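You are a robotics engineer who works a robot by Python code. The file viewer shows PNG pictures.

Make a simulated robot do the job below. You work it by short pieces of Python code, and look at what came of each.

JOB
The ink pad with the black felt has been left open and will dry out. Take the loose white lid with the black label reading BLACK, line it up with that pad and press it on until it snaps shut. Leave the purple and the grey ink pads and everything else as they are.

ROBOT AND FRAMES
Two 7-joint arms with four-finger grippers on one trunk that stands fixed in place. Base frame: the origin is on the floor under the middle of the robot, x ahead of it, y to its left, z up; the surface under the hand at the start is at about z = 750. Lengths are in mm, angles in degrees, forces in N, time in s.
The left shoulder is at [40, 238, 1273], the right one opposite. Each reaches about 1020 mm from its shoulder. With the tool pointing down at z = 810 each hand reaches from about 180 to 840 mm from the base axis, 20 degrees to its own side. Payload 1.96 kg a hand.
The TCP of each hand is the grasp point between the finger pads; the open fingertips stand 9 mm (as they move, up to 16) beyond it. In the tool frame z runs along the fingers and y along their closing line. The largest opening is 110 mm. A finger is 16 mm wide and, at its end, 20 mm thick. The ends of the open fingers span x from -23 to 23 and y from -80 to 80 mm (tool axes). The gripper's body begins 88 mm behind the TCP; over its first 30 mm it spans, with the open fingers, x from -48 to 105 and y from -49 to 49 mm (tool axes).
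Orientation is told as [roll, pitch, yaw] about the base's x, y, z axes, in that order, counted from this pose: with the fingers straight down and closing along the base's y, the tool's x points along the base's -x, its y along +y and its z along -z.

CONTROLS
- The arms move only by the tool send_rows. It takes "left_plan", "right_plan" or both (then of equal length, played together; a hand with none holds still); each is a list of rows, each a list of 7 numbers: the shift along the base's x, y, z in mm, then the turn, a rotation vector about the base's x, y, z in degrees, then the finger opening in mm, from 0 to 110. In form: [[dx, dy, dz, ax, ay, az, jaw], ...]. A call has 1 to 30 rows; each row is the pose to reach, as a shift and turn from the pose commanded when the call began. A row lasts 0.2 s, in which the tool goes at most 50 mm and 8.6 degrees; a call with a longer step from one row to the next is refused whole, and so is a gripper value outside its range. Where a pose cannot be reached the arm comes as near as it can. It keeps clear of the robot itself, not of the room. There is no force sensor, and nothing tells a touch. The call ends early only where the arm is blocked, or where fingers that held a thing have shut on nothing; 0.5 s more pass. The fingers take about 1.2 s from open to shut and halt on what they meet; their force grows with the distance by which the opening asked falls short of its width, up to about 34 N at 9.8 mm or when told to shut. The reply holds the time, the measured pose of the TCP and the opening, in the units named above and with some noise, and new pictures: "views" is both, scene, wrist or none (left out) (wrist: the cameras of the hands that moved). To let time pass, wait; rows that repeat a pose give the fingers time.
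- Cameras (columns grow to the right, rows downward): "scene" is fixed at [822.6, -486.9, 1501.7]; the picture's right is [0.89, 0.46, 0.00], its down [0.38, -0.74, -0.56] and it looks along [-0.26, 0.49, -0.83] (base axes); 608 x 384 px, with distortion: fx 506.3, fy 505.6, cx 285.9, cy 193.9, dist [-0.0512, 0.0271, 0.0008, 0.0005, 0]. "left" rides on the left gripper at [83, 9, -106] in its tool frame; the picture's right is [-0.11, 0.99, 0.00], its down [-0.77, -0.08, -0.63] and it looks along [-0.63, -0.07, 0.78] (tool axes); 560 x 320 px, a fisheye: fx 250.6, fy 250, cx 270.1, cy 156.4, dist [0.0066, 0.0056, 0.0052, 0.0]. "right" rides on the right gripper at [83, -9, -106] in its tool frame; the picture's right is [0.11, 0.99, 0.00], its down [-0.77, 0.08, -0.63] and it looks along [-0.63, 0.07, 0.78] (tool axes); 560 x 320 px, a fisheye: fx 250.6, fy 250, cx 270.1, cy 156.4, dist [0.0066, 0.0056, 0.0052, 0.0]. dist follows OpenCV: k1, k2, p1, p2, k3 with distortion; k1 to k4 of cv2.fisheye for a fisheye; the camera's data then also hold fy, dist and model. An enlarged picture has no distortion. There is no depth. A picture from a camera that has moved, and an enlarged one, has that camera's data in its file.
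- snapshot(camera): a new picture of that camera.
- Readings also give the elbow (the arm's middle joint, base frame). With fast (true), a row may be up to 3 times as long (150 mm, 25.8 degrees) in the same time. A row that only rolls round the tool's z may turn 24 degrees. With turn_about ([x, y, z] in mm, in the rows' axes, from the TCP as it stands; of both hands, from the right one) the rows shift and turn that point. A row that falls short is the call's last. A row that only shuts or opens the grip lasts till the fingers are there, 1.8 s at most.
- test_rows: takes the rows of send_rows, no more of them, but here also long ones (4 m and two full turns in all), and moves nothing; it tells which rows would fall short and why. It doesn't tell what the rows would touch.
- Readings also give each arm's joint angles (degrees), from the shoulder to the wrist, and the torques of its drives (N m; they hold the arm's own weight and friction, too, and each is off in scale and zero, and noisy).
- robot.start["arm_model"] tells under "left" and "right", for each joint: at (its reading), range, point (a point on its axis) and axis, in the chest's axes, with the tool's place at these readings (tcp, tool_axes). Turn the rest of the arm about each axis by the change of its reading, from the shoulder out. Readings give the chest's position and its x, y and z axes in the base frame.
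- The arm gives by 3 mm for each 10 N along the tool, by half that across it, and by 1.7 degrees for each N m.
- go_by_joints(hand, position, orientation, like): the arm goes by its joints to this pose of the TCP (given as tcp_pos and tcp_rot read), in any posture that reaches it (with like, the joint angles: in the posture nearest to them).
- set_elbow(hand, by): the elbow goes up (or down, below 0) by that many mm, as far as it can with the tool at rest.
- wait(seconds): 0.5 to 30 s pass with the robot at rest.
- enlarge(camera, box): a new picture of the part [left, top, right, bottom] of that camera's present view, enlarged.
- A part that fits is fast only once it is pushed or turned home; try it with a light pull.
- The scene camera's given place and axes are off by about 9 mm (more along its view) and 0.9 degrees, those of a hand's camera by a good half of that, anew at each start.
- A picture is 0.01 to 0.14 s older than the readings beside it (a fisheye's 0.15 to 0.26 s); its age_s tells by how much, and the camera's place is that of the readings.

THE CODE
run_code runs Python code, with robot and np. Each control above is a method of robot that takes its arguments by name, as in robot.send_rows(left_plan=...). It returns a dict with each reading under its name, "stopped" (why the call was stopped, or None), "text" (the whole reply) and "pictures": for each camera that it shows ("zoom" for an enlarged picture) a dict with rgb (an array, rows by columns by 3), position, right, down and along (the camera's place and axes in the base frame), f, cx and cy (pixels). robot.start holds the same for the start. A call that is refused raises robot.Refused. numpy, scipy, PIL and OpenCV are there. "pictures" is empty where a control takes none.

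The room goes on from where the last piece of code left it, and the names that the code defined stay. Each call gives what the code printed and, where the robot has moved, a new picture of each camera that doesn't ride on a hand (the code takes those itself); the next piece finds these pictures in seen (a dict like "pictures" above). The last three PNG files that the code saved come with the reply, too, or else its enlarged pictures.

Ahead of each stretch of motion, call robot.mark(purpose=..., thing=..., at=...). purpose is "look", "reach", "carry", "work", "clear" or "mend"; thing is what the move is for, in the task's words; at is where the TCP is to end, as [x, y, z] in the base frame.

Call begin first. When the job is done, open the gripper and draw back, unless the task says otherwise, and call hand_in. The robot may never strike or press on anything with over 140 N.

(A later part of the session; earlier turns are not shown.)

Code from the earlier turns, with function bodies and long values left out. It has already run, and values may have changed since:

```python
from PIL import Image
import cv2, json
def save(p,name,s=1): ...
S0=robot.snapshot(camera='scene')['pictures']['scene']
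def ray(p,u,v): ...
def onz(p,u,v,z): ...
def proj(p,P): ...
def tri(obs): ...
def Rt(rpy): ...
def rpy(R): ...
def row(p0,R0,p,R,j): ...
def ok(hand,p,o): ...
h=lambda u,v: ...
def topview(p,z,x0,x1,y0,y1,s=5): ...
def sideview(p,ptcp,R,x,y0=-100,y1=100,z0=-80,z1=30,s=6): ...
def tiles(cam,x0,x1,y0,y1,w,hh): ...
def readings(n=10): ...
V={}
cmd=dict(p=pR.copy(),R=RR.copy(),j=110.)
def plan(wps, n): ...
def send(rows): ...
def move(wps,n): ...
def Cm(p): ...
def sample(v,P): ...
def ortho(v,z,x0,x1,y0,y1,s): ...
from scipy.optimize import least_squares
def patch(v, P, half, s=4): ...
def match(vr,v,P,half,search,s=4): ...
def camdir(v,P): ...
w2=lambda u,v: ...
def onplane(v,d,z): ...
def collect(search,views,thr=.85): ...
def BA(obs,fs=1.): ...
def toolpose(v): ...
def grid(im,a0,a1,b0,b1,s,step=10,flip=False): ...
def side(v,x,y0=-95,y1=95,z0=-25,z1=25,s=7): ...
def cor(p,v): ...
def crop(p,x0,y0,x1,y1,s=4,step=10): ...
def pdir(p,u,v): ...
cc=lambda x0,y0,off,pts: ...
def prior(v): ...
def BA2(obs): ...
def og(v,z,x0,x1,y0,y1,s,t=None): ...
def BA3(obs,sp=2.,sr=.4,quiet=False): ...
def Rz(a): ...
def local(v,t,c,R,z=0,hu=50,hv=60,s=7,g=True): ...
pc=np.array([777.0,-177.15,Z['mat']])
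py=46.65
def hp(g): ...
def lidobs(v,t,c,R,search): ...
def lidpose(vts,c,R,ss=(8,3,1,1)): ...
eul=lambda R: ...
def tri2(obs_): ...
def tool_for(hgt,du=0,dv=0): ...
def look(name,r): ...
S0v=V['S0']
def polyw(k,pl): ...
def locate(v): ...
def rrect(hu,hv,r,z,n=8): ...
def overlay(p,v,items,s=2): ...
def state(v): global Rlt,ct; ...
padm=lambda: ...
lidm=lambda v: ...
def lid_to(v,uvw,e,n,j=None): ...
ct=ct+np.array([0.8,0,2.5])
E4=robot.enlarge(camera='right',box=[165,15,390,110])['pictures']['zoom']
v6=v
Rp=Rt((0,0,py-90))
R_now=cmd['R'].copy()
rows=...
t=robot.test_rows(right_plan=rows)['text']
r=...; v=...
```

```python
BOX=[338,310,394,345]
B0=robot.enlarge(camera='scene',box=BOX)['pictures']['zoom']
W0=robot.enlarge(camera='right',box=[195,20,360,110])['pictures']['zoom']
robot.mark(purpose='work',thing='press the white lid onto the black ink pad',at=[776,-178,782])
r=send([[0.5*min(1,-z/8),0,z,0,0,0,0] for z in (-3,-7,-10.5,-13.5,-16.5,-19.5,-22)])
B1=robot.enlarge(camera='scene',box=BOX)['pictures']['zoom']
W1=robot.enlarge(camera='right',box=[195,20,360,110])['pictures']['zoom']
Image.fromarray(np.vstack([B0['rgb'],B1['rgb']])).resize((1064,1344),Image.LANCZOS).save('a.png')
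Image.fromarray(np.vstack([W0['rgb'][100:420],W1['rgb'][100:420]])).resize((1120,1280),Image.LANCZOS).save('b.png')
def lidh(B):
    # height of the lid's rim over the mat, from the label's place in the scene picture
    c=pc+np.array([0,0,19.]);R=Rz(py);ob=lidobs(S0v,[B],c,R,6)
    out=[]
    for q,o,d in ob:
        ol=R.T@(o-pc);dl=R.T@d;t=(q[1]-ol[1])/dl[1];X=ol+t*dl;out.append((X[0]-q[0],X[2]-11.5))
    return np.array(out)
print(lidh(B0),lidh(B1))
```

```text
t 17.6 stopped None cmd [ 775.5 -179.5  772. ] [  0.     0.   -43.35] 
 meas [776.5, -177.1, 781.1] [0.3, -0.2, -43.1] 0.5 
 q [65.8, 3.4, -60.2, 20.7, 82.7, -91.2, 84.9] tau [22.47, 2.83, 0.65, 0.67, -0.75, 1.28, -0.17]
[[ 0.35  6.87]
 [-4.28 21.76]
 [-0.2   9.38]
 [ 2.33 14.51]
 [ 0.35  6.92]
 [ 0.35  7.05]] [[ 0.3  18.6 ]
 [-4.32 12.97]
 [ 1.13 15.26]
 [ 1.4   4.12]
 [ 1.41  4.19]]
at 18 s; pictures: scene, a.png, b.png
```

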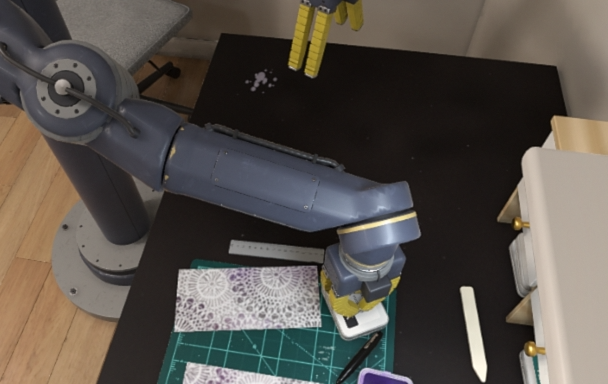

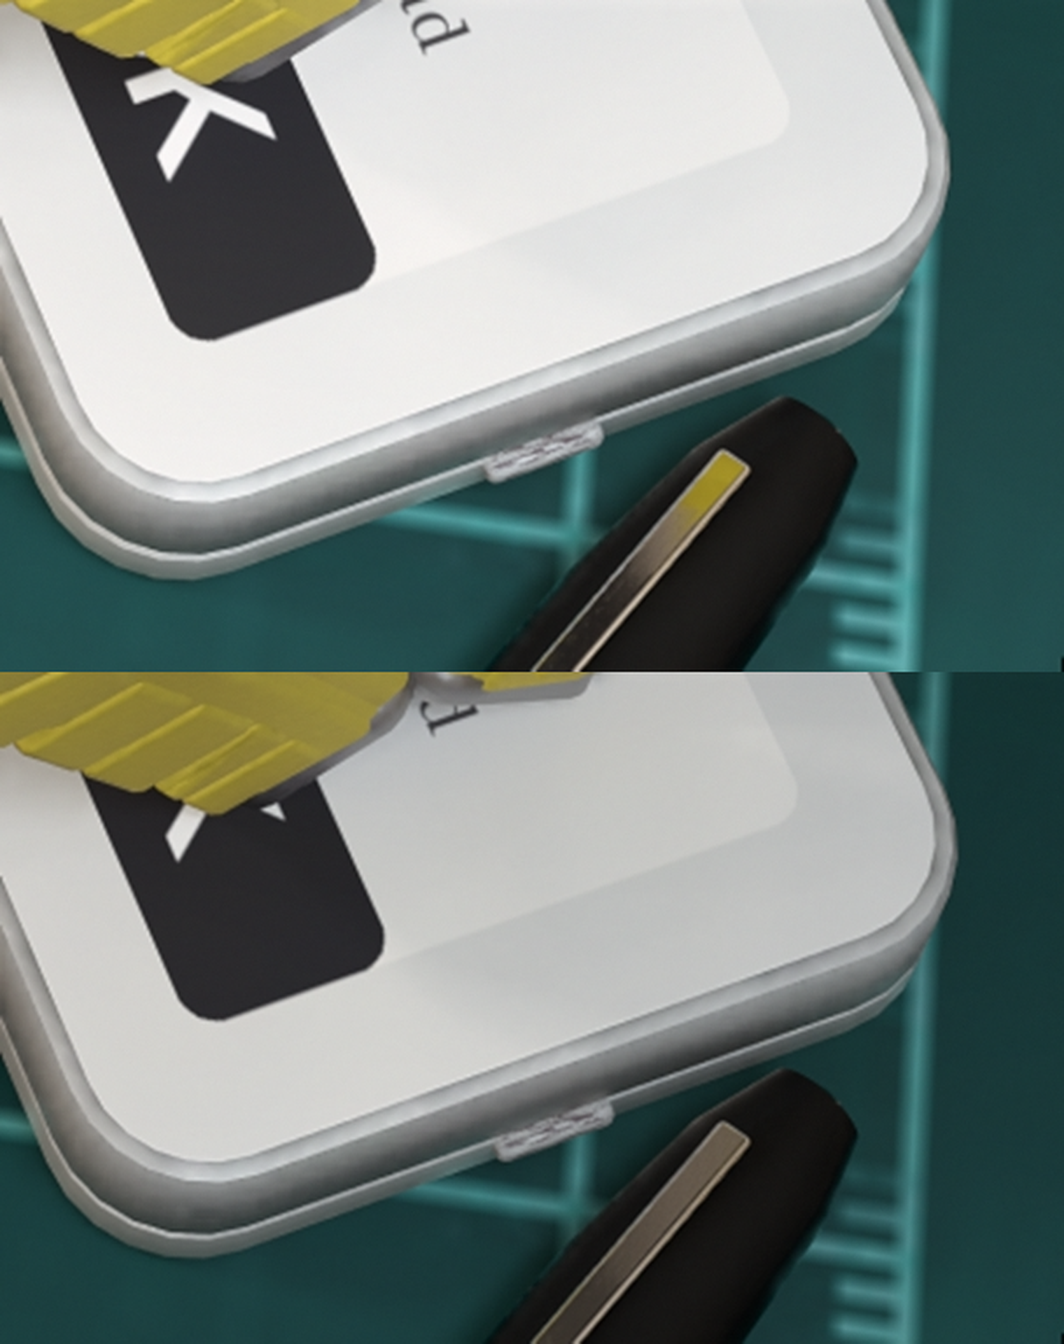

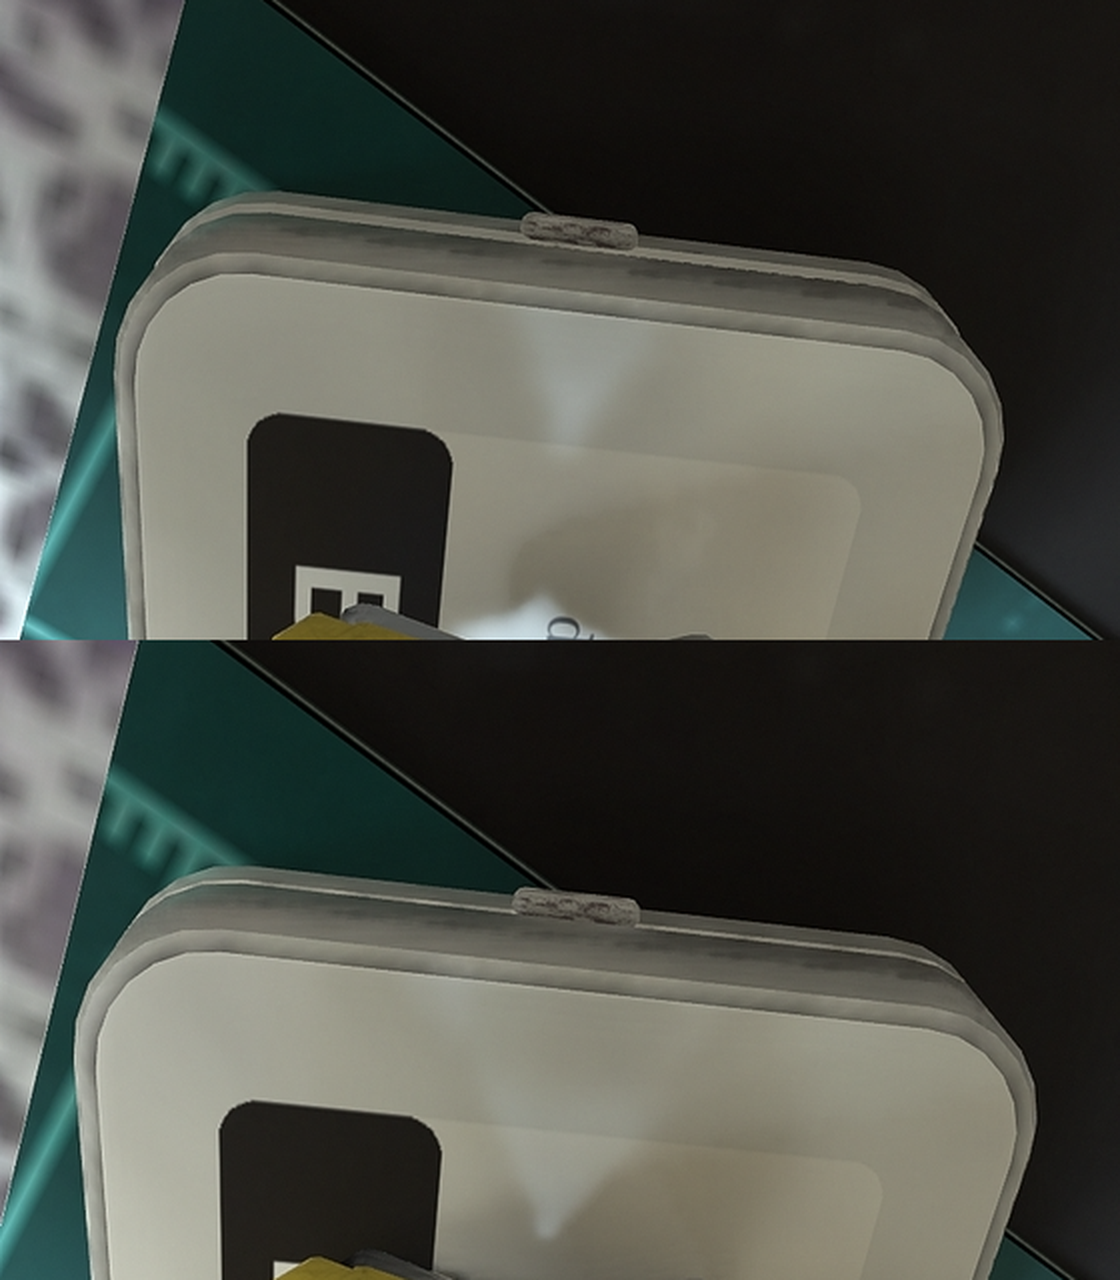

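```python
v7=V['R7']
v=look('R8',r);locate(v)
def shift(vr,tr,vn,tn,P,hu,hv,search=3,s=12,Pn=None):
    R=Rz(py);c=pc+R@np.array(P,float);cn=c if Pn is None else pc+R@np.array(Pn,float)
    f=lambda im:(lambda g:cv2.GaussianBlur(g,(0,0),1.5))(cv2.cvtColor(im,cv2.COLOR_RGB2GRAY).astype(np.float32))
    a=f(local(vr,tr,c,R,0,hu,hv,s,False));b=f(local(vn,tn,cn,R,0,hu+search,hv+search,s,False))
    m=cv2.matchTemplate(b,a,cv2.TM_CCOEFF_NORMED);_,mx,_,(i,j)=cv2.minMaxLoc(m);return np.array([i/s-search,search-j/s,mx])
def lid_h(v,B,W,h0=7):
    c=pc+np.array([0,0,h0+11.5]);R=Rz(py)
    ob=[o for o in lidobs(S0v,[B],c,R,3) if o[0][1]==-34]+[o for o in lidobs(v,[W],c,R,3) if o[0][1]==34]
    Q,O,D=[np.array(a,float) for a in zip(*ob)]
    s=least_squares(lambda x:np.cross(Q@(Rz(x[3])@R).T+pc+R@x[:3]+[0,0,11.5]-O,D).ravel(),[0,0,7,0]);return s.x,len(ob),np.abs(s.fun).max()
print('before',lid_h(v7,B0,W0));print('pressed',lid_h(v,B1,W1))
print('tab shift scene',shift(S0v,[B0],S0v,[B1],(0,-49,6),7,1),'wrist',shift(v7,[W0],v,[W1],(0,49,6),7,1))
# side views of the near long side: open pad, and lid resting on it
def wall(v,t,u,s=14):
    Vv,H=np.meshgrid(np.arange(-55,55,1/s),np.arange(24,-4,-1/s))
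    return grid(sample(dict(v,tiles=t),np.dstack([np.full(H.shape,u),Vv,H])@Rz(py).T+pc)[0],-55,55,-4,24,s,5,True)
Image.fromarray(np.vstack([wall(V['R3'],V['R3']['tiles'],-37.25),wall(v6,v6['tiles'],-37.25)])).save('a.png')
```

```text
located n 66 med 0.11496587469629138 [ 776.96 -177.31  780.92] [  0.02  -0.75 -42.8 ]
before (array([-0.02, -0.25,  8.06,  0.21]), 4, np.float64(0.042378344168874094))
pressed (array([ 0.64, -0.63,  6.62,  0.3 ]), 4, np.float64(0.02678593119845729))
tab shift scene [ 0.5  -0.75  0.96] wrist [ 0.5  -0.5   0.78]
at 18 s; pictures: a.png
```

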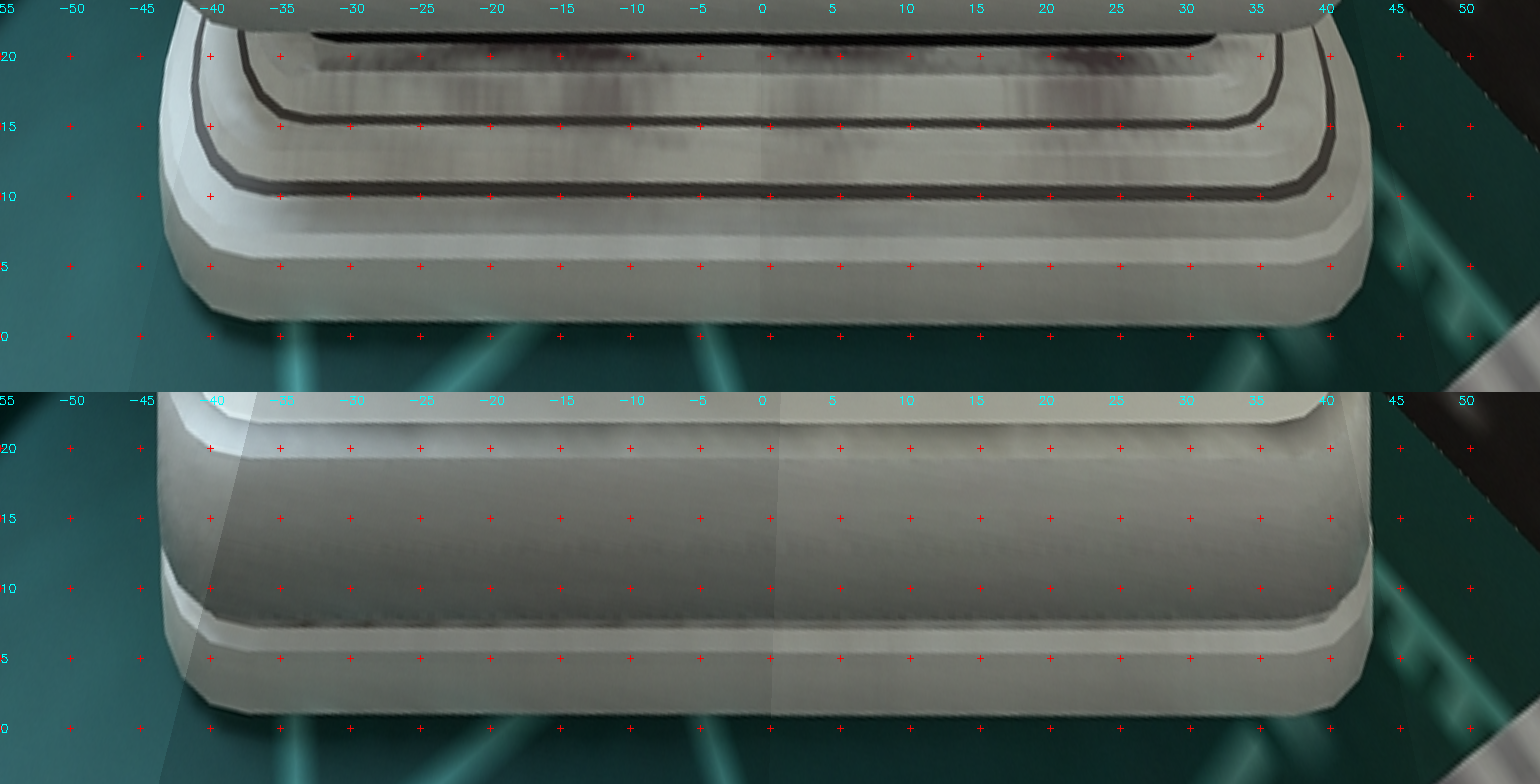

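```python
r=send([[-.5,0,-3,0,0,0,0],[-1,0,-6,0,0,0,0],[-1.2,0,-7.5,0,0,0,0]])
B2=robot.enlarge(camera='scene',box=BOX)['pictures']['zoom']
W2=robot.enlarge(camera='right',box=[195,20,360,110])['pictures']['zoom']
v=look('R9',r);locate(v);print(lid_h(v,B2,W2))
save(B2,'a.png',1.7);save(W2,'b.png',1.7)
```

```text
t 18.7 stopped None cmd [ 774.3 -179.5  764.5] [  0.     0.   -43.35] 
 meas [779.6, -176.0, 780.9] [0.3, 0.0, -42.8] 0.5 
 q [66.5, 1.9, -60.0, 16.7, 82.3, -89.4, 82.1] tau [14.41, 1.53, -1.06, -1.19, -0.85, 2.07, -0.1]
located n 64 med 0.12731242356524275 [ 778.39 -177.16  779.27] [  0.18  -0.8  -42.74]
(array([ 1.61, -1.55,  6.3 ,  0.51]), 4, np.float64(0.05837846690538484))
at 19 s; pictures: scene, a.png, b.png
```

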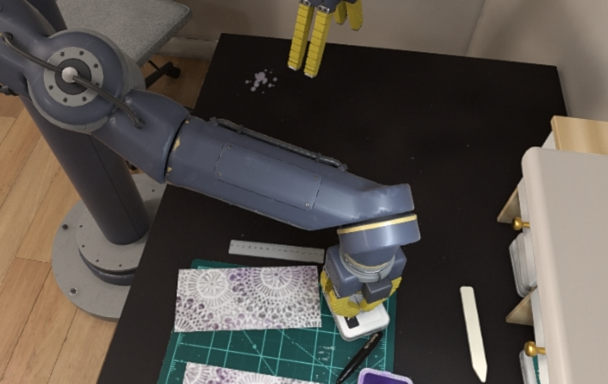

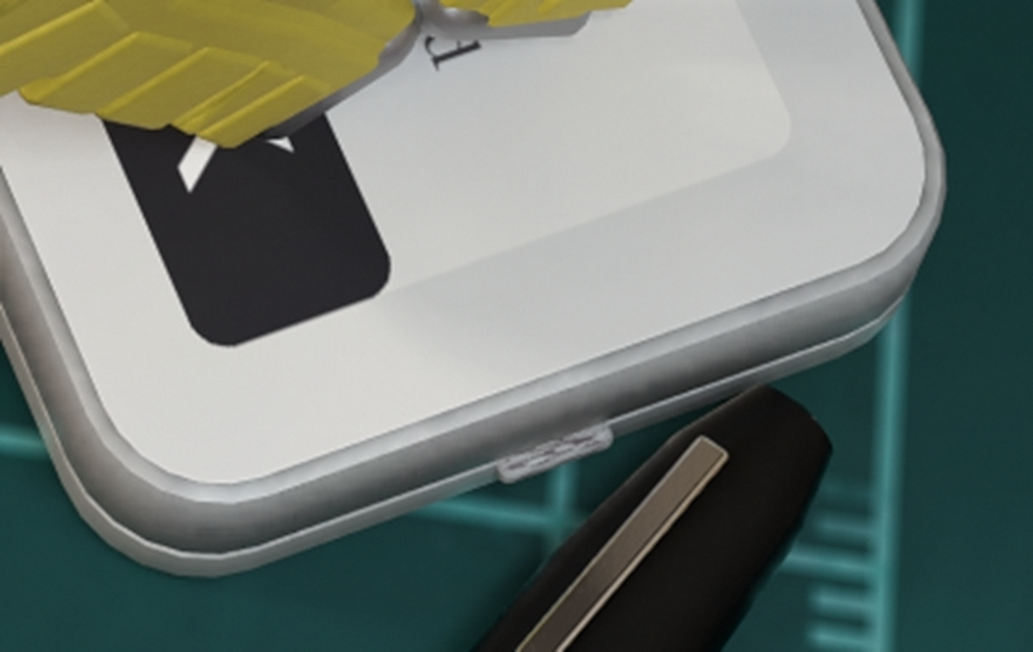

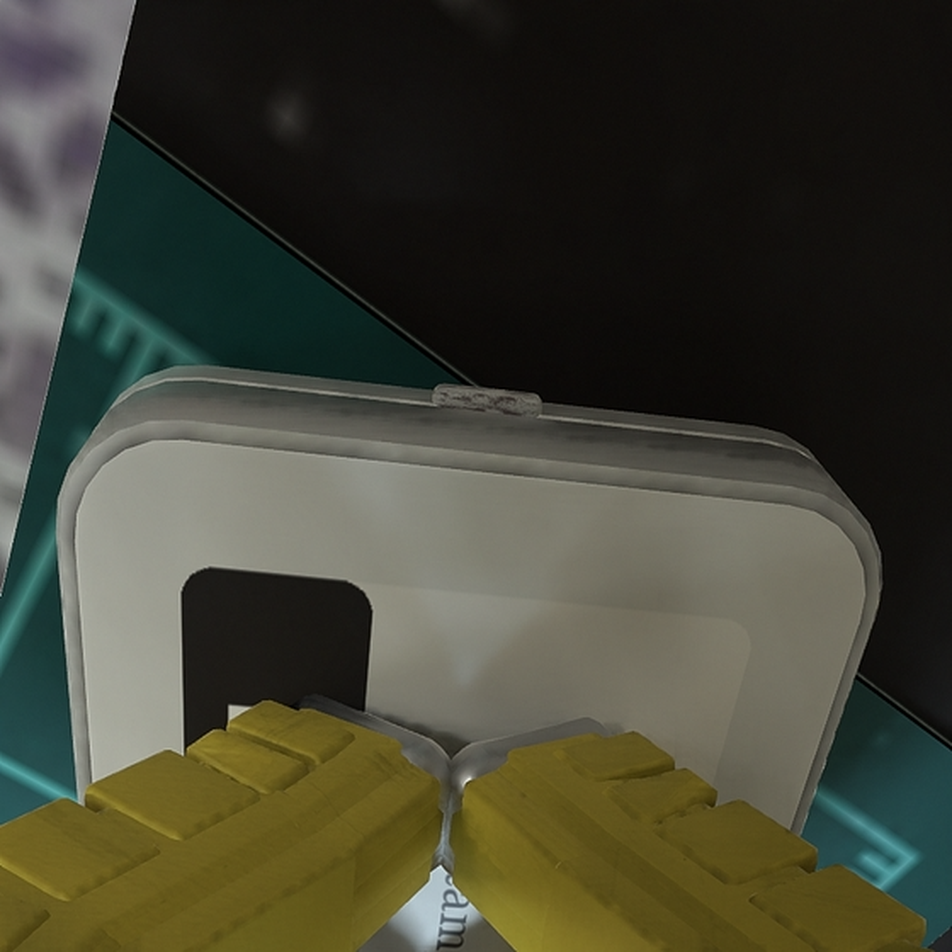

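```python
robot.mark(purpose='reach',thing='white lid, to check it with a light pull',at=[777,-177,777])
r=move([((775,-179.5,793),Rp,0)],4)
B3=robot.enlarge(camera='scene',box=BOX)['pictures']['zoom']
W3=robot.enlarge(camera='right',box=[195,20,360,110])['pictures']['zoom']
v=look('R10',r);locate(v);print(lid_h(v,B3,W3))
save(B3,'a.png',1.7);save(W3,'b.png',1.7)
```

```text
t 19.8 stopped None cmd [ 775.  -179.5  793. ] [  0.     0.   -43.35] 
 meas [774.7, -178.3, 793.8] [0.1, -0.2, -43.0] 0.5 
 q [65.7, 6.6, -64.1, 28.1, 87.1, -94.2, 90.4] tau [34.56, -0.16, 3.58, 3.07, -0.02, 0.31, -0.17]
located n 66 med 0.12815038985364186 [ 775.66 -177.67  792.22] [ -0.09  -0.86 -42.91]
(array([ 0.1 , -0.37,  6.8 ,  0.23]), 4, np.float64(0.044095531350652806))
at 20 s; pictures: scene, a.png, b.png
```

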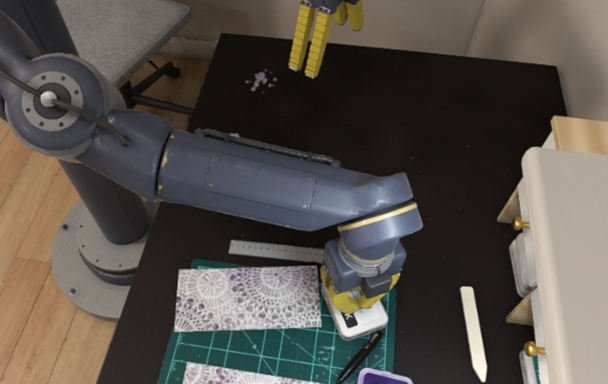

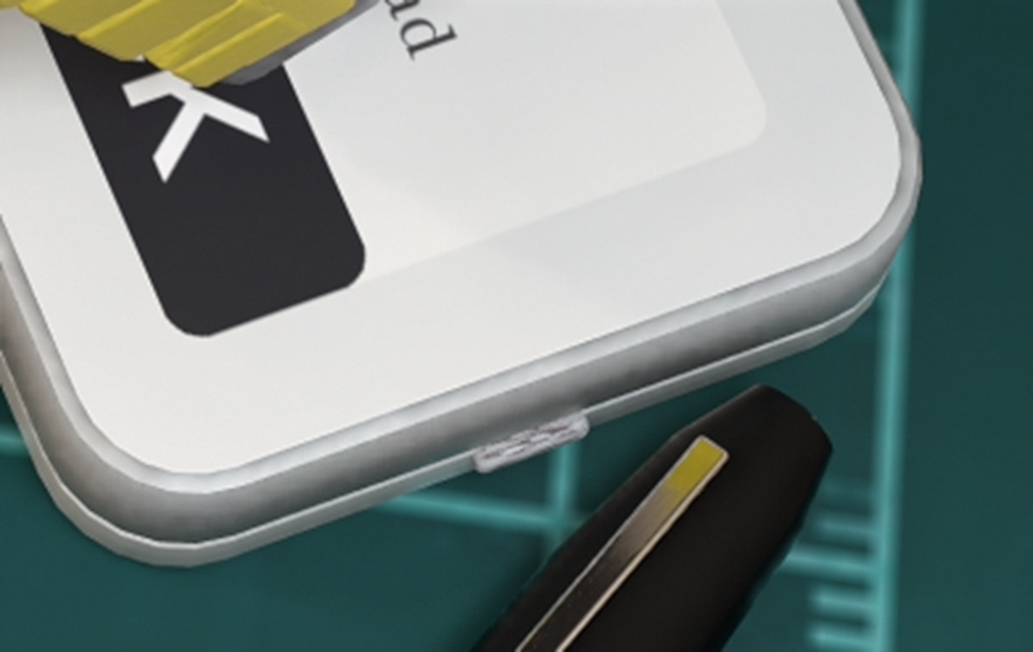

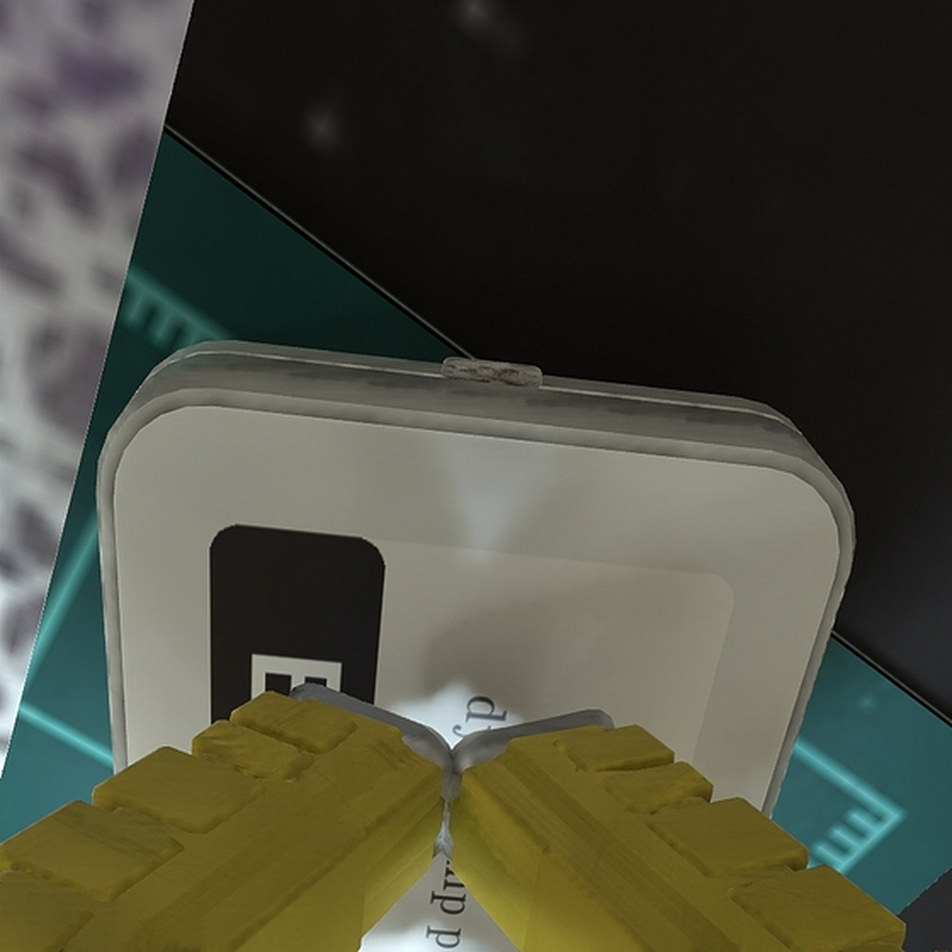

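```python
r=send([[0,0,0.5,0,0,0,18],[.2,0,0.5,0,0,0,36],[.4,0,0,0,0,0,54],[.6,0,0,0,0,0,72],[.8,0,-.5,0,0,0,90],[1,0,-1.5,0,0,0,90],[1,0,-5,0,0,0,90],[1,0,-11,0,0,0,90],[1,0,-15,0,0,0,90],[1,0,-16.5,0,0,0,90]])
robot.mark(purpose='work',thing='light pull on the white lid to check the snap',at=[777,-177,784])
r=send([[0,0,0,0,0,0,67]])
B4=robot.enlarge(camera='scene',box=BOX)['pictures']['zoom']
r=send([[0,0,3,0,0,0,67],[0,0,7,0,0,0,67],[0,0,9,0,0,0,67]])
B5=robot.enlarge(camera='scene',box=BOX)['pictures']['zoom']
W5=robot.enlarge(camera='right',box=[165,20,390,180])['pictures']['zoom']
v=look('R11',r);locate(v)
Image.fromarray(np.vstack([B4['rgb'],B5['rgb']])).resize((1064,1344),Image.LANCZOS).save('a.png');save(W5,'b.png',2)
c,R=lidpose([(v,[W5])],pc+np.array([0,0,25.]),Rz(py));print(Rz(py).T@(c+R@[0,0,-11.5]-pc),eul(Rz(py).T@R))
```

```text
t 23.4 stopped None cmd [ 776.  -179.5  776.5] [  0.     0.   -43.35] 
 meas [776.4, -177.5, 776.5] [0.2, -0.1, -43.0] 90.3 
 q [66.2, 3.3, -63.8, 19.5, 85.6, -89.7, 84.2] tau [33.92, 0.58, 1.78, 3.09, -0.22, 0.27, -0.11]
t 24.1 stopped None cmd [ 776.  -179.5  776.5] [  0.     0.   -43.35] 
 meas [776.5, -177.6, 776.9] [0.2, -0.1, -43.0] 72.7 
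 q [66.2, 3.3, -63.8, 19.6, 85.6, -89.7, 84.3] tau [33.56, -0.04, 2.05, 3.17, -0.08, 0.34, -0.11]
t 25.1 stopped None cmd [ 776.  -179.5  785.5] [  0.     0.   -43.35] 
 meas [775.8, -178.2, 786.4] [0.2, -0.1, -43.0] 72.4 
 q [65.6, 5.6, -63.6, 25.4, 86.2, -92.7, 88.3] tau [33.67, -0.05, 2.66, 3.21, -0.2, 0.33, -0.13]
located n 49 med 0.1101538483104077 [ 775.99 -178.74  784.63] [  0.03  -0.74 -42.95]
n 18 rms 0.018701127214708527
[-1.7   0.08 15.89] [0.1  0.09 0.18]
at 25 s; pictures: scene, a.png, b.png
```

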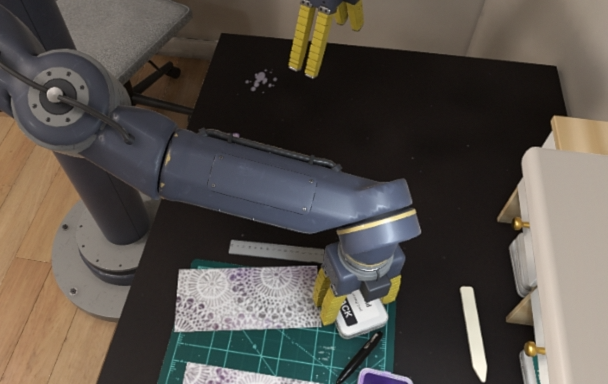

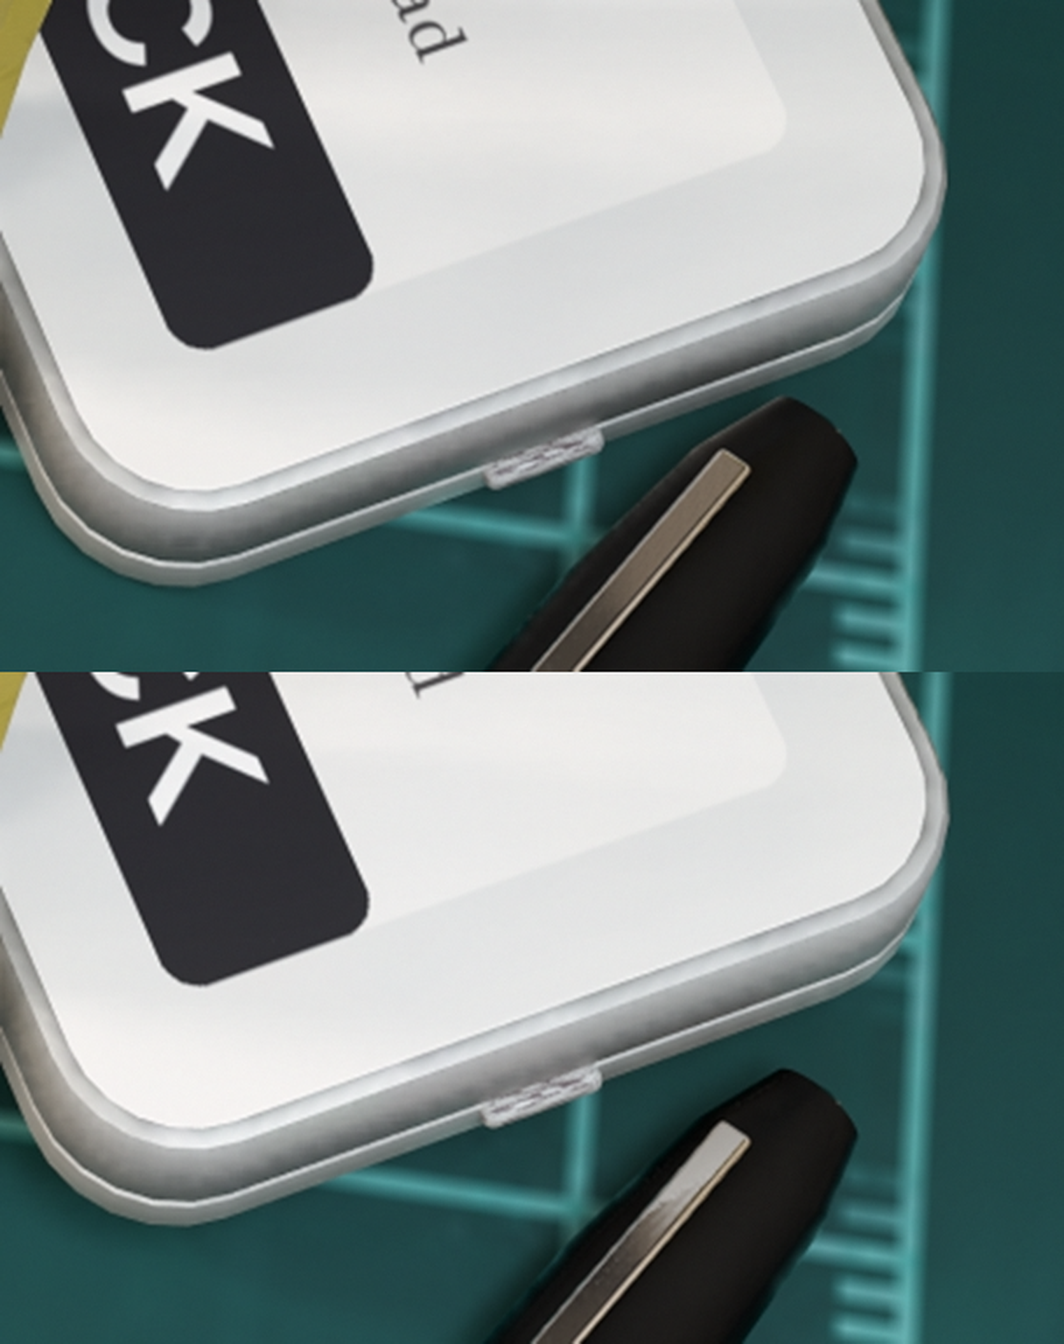

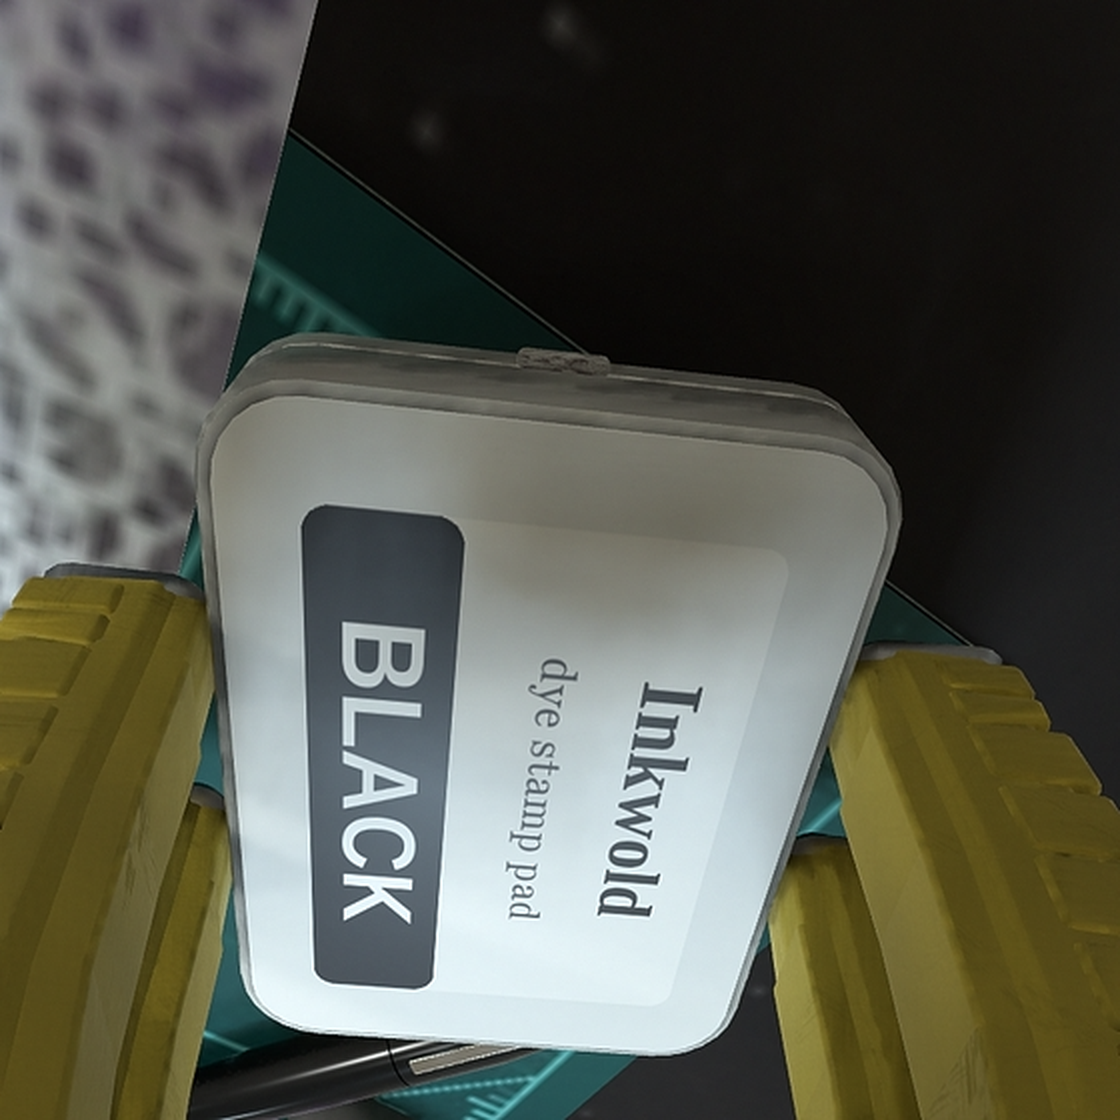

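```python
robot.mark(purpose='carry',thing='closed black ink pad, back onto its place',at=[777,-178,776])
r=send([[0,0,-3,0,0,0,67],[0,0,-7.5,0,0,0,67],[0,0,-10.5,0,0,0,67]])
robot.mark(purpose='clear',thing='closed black ink pad',at=[660,-200,930])
r=send([[0,0,0,0,0,0,88]])
r=move([((772,-180,815),Rp,100),((660,-200,930),Rp,110)],8)
Zf=robot.enlarge(camera='scene',box=[305,255,425,384])['pictures']['zoom'];save(Zf,'a.png',2)
Sf=robot.snapshot(camera='scene')['pictures']['scene']
Image.fromarray(np.vstack([S0['rgb'],Sf['rgb']])).resize((912,1152),Image.LANCZOS).save('b.png')
Rf=robot.snapshot(camera='right')['pictures']['right'];u,w=proj(Rf,pc+[0,0,10])[0];print(u,w)
save(robot.enlarge(camera='right',box=[int(u-60),int(w-55),int(u+60),int(w+55)])['pictures']['zoom'],'c.png',1.5)
```

```text
t 26.1 stopped None cmd [ 776.  -179.5  775. ] [  0.     0.   -43.35] 
 meas [777.0, -178.9, 777.1] [0.2, -0.1, -43.0] 72.9 
 q [66.1, 3.3, -63.4, 19.5, 85.3, -89.8, 84.2] tau [30.98, 0.99, 1.59, 2.25, -0.23, 0.38, -0.16]
t 26.8 stopped None cmd [ 776.  -179.5  775. ] [  0.     0.   -43.35] 
 meas [775.9, -178.7, 774.8] [0.2, -0.1, -43.0] 88.5 
 q [65.9, 3.4, -63.5, 19.9, 85.2, -89.7, 84.3] tau [33.44, 0.45, 2.0, 3.44, -0.1, 0.31, -0.1]
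t 29.0 stopped None cmd [ 660. -200.  930.] [  0.     0.   -43.35] 
 meas [659.8, -199.3, 928.5] [0.1, -0.2, -43.5] 108.9 
 q [66.3, 30.3, -67.5, 84.1, 109.4, -120.1, 132.9] tau [29.62, 2.97, 8.78, 2.07, -0.06, 0.29, -0.17]
338.86536219367963 121.21523098701734
at 29 s; pictures: scene, a.png, b.png, c.png
```

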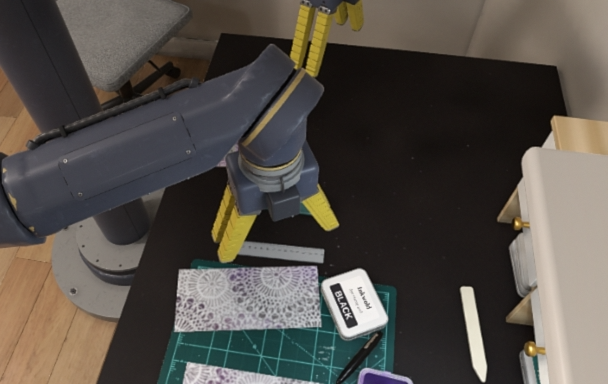

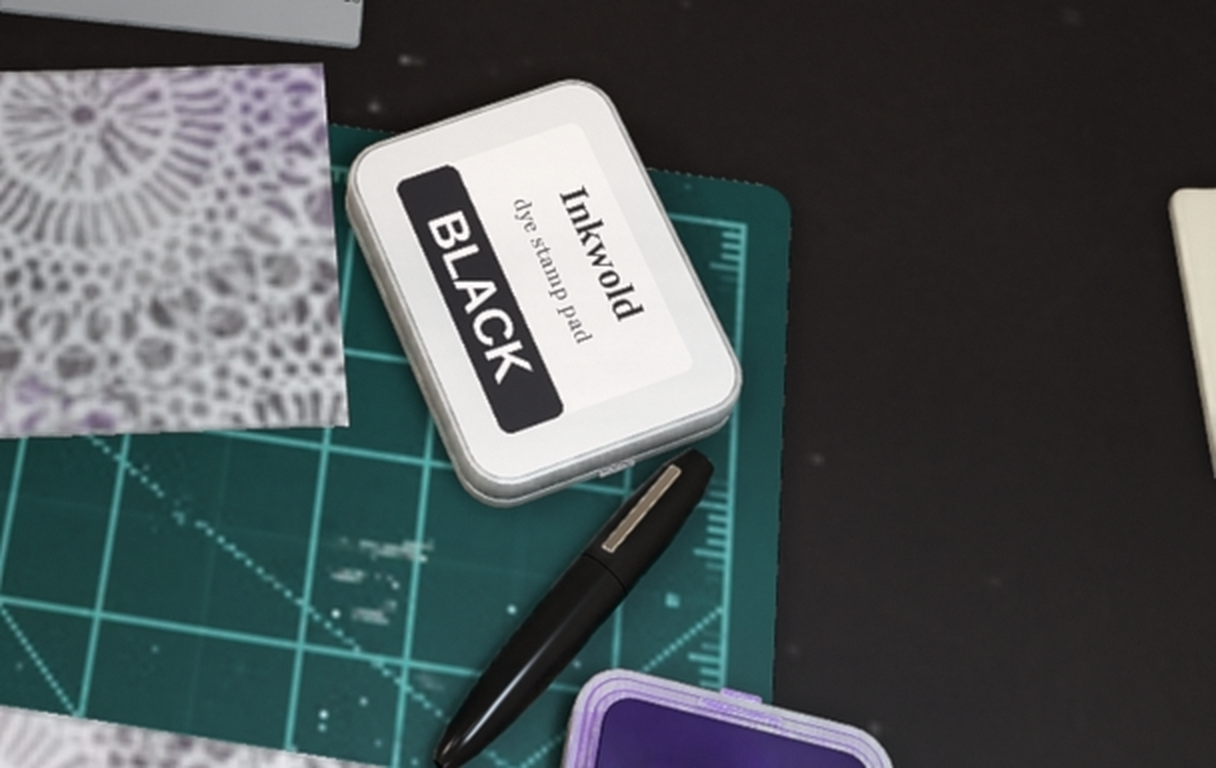

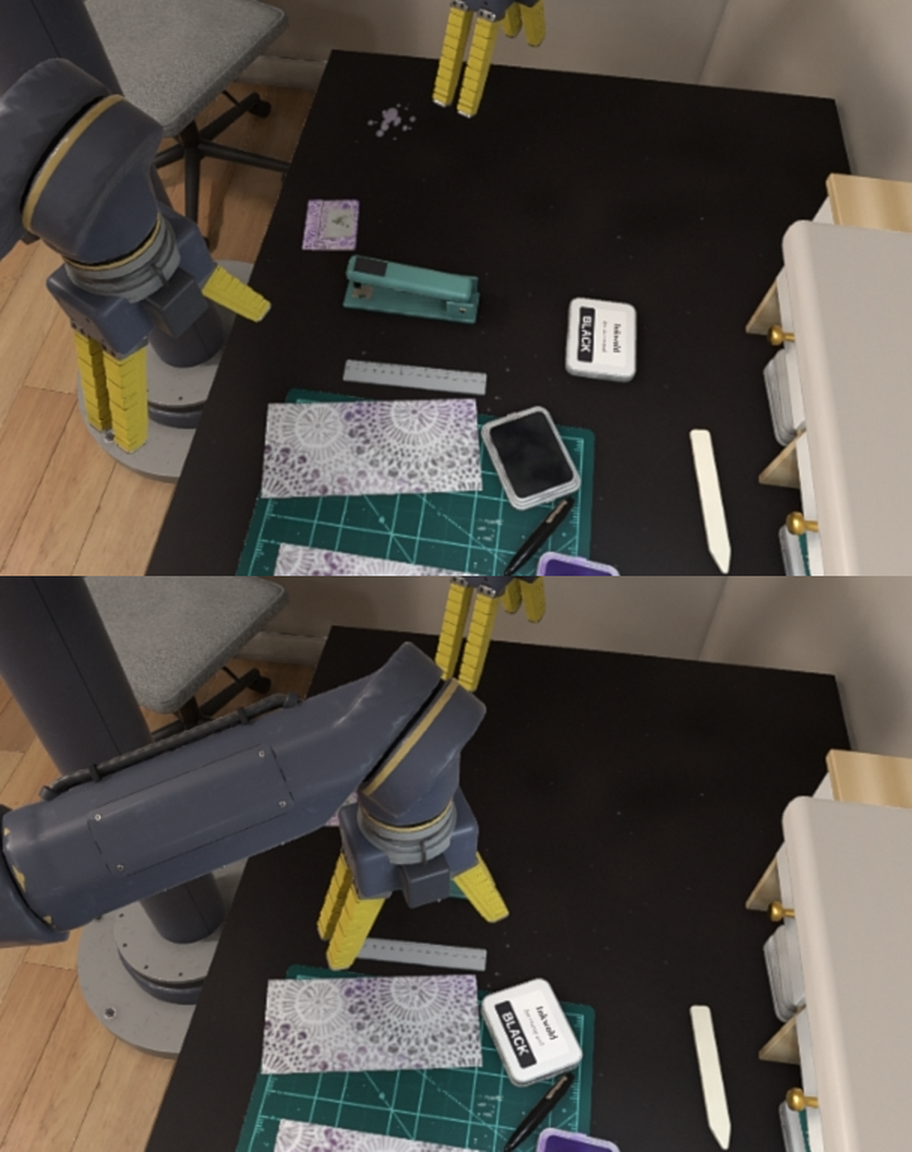

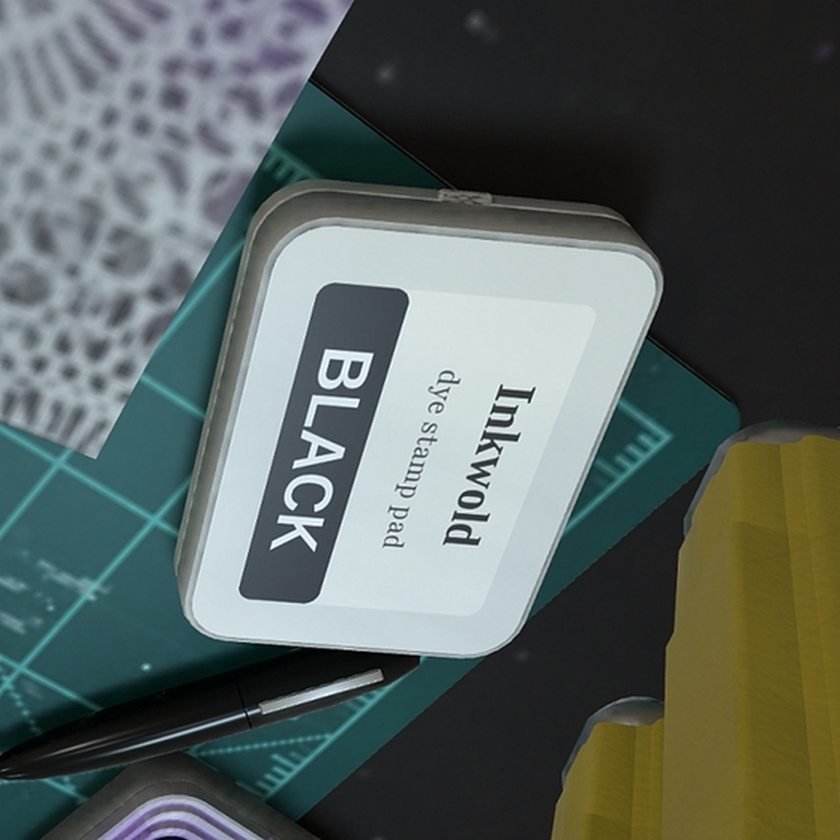

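Request:
hand_in()

```text
Handed in.
```

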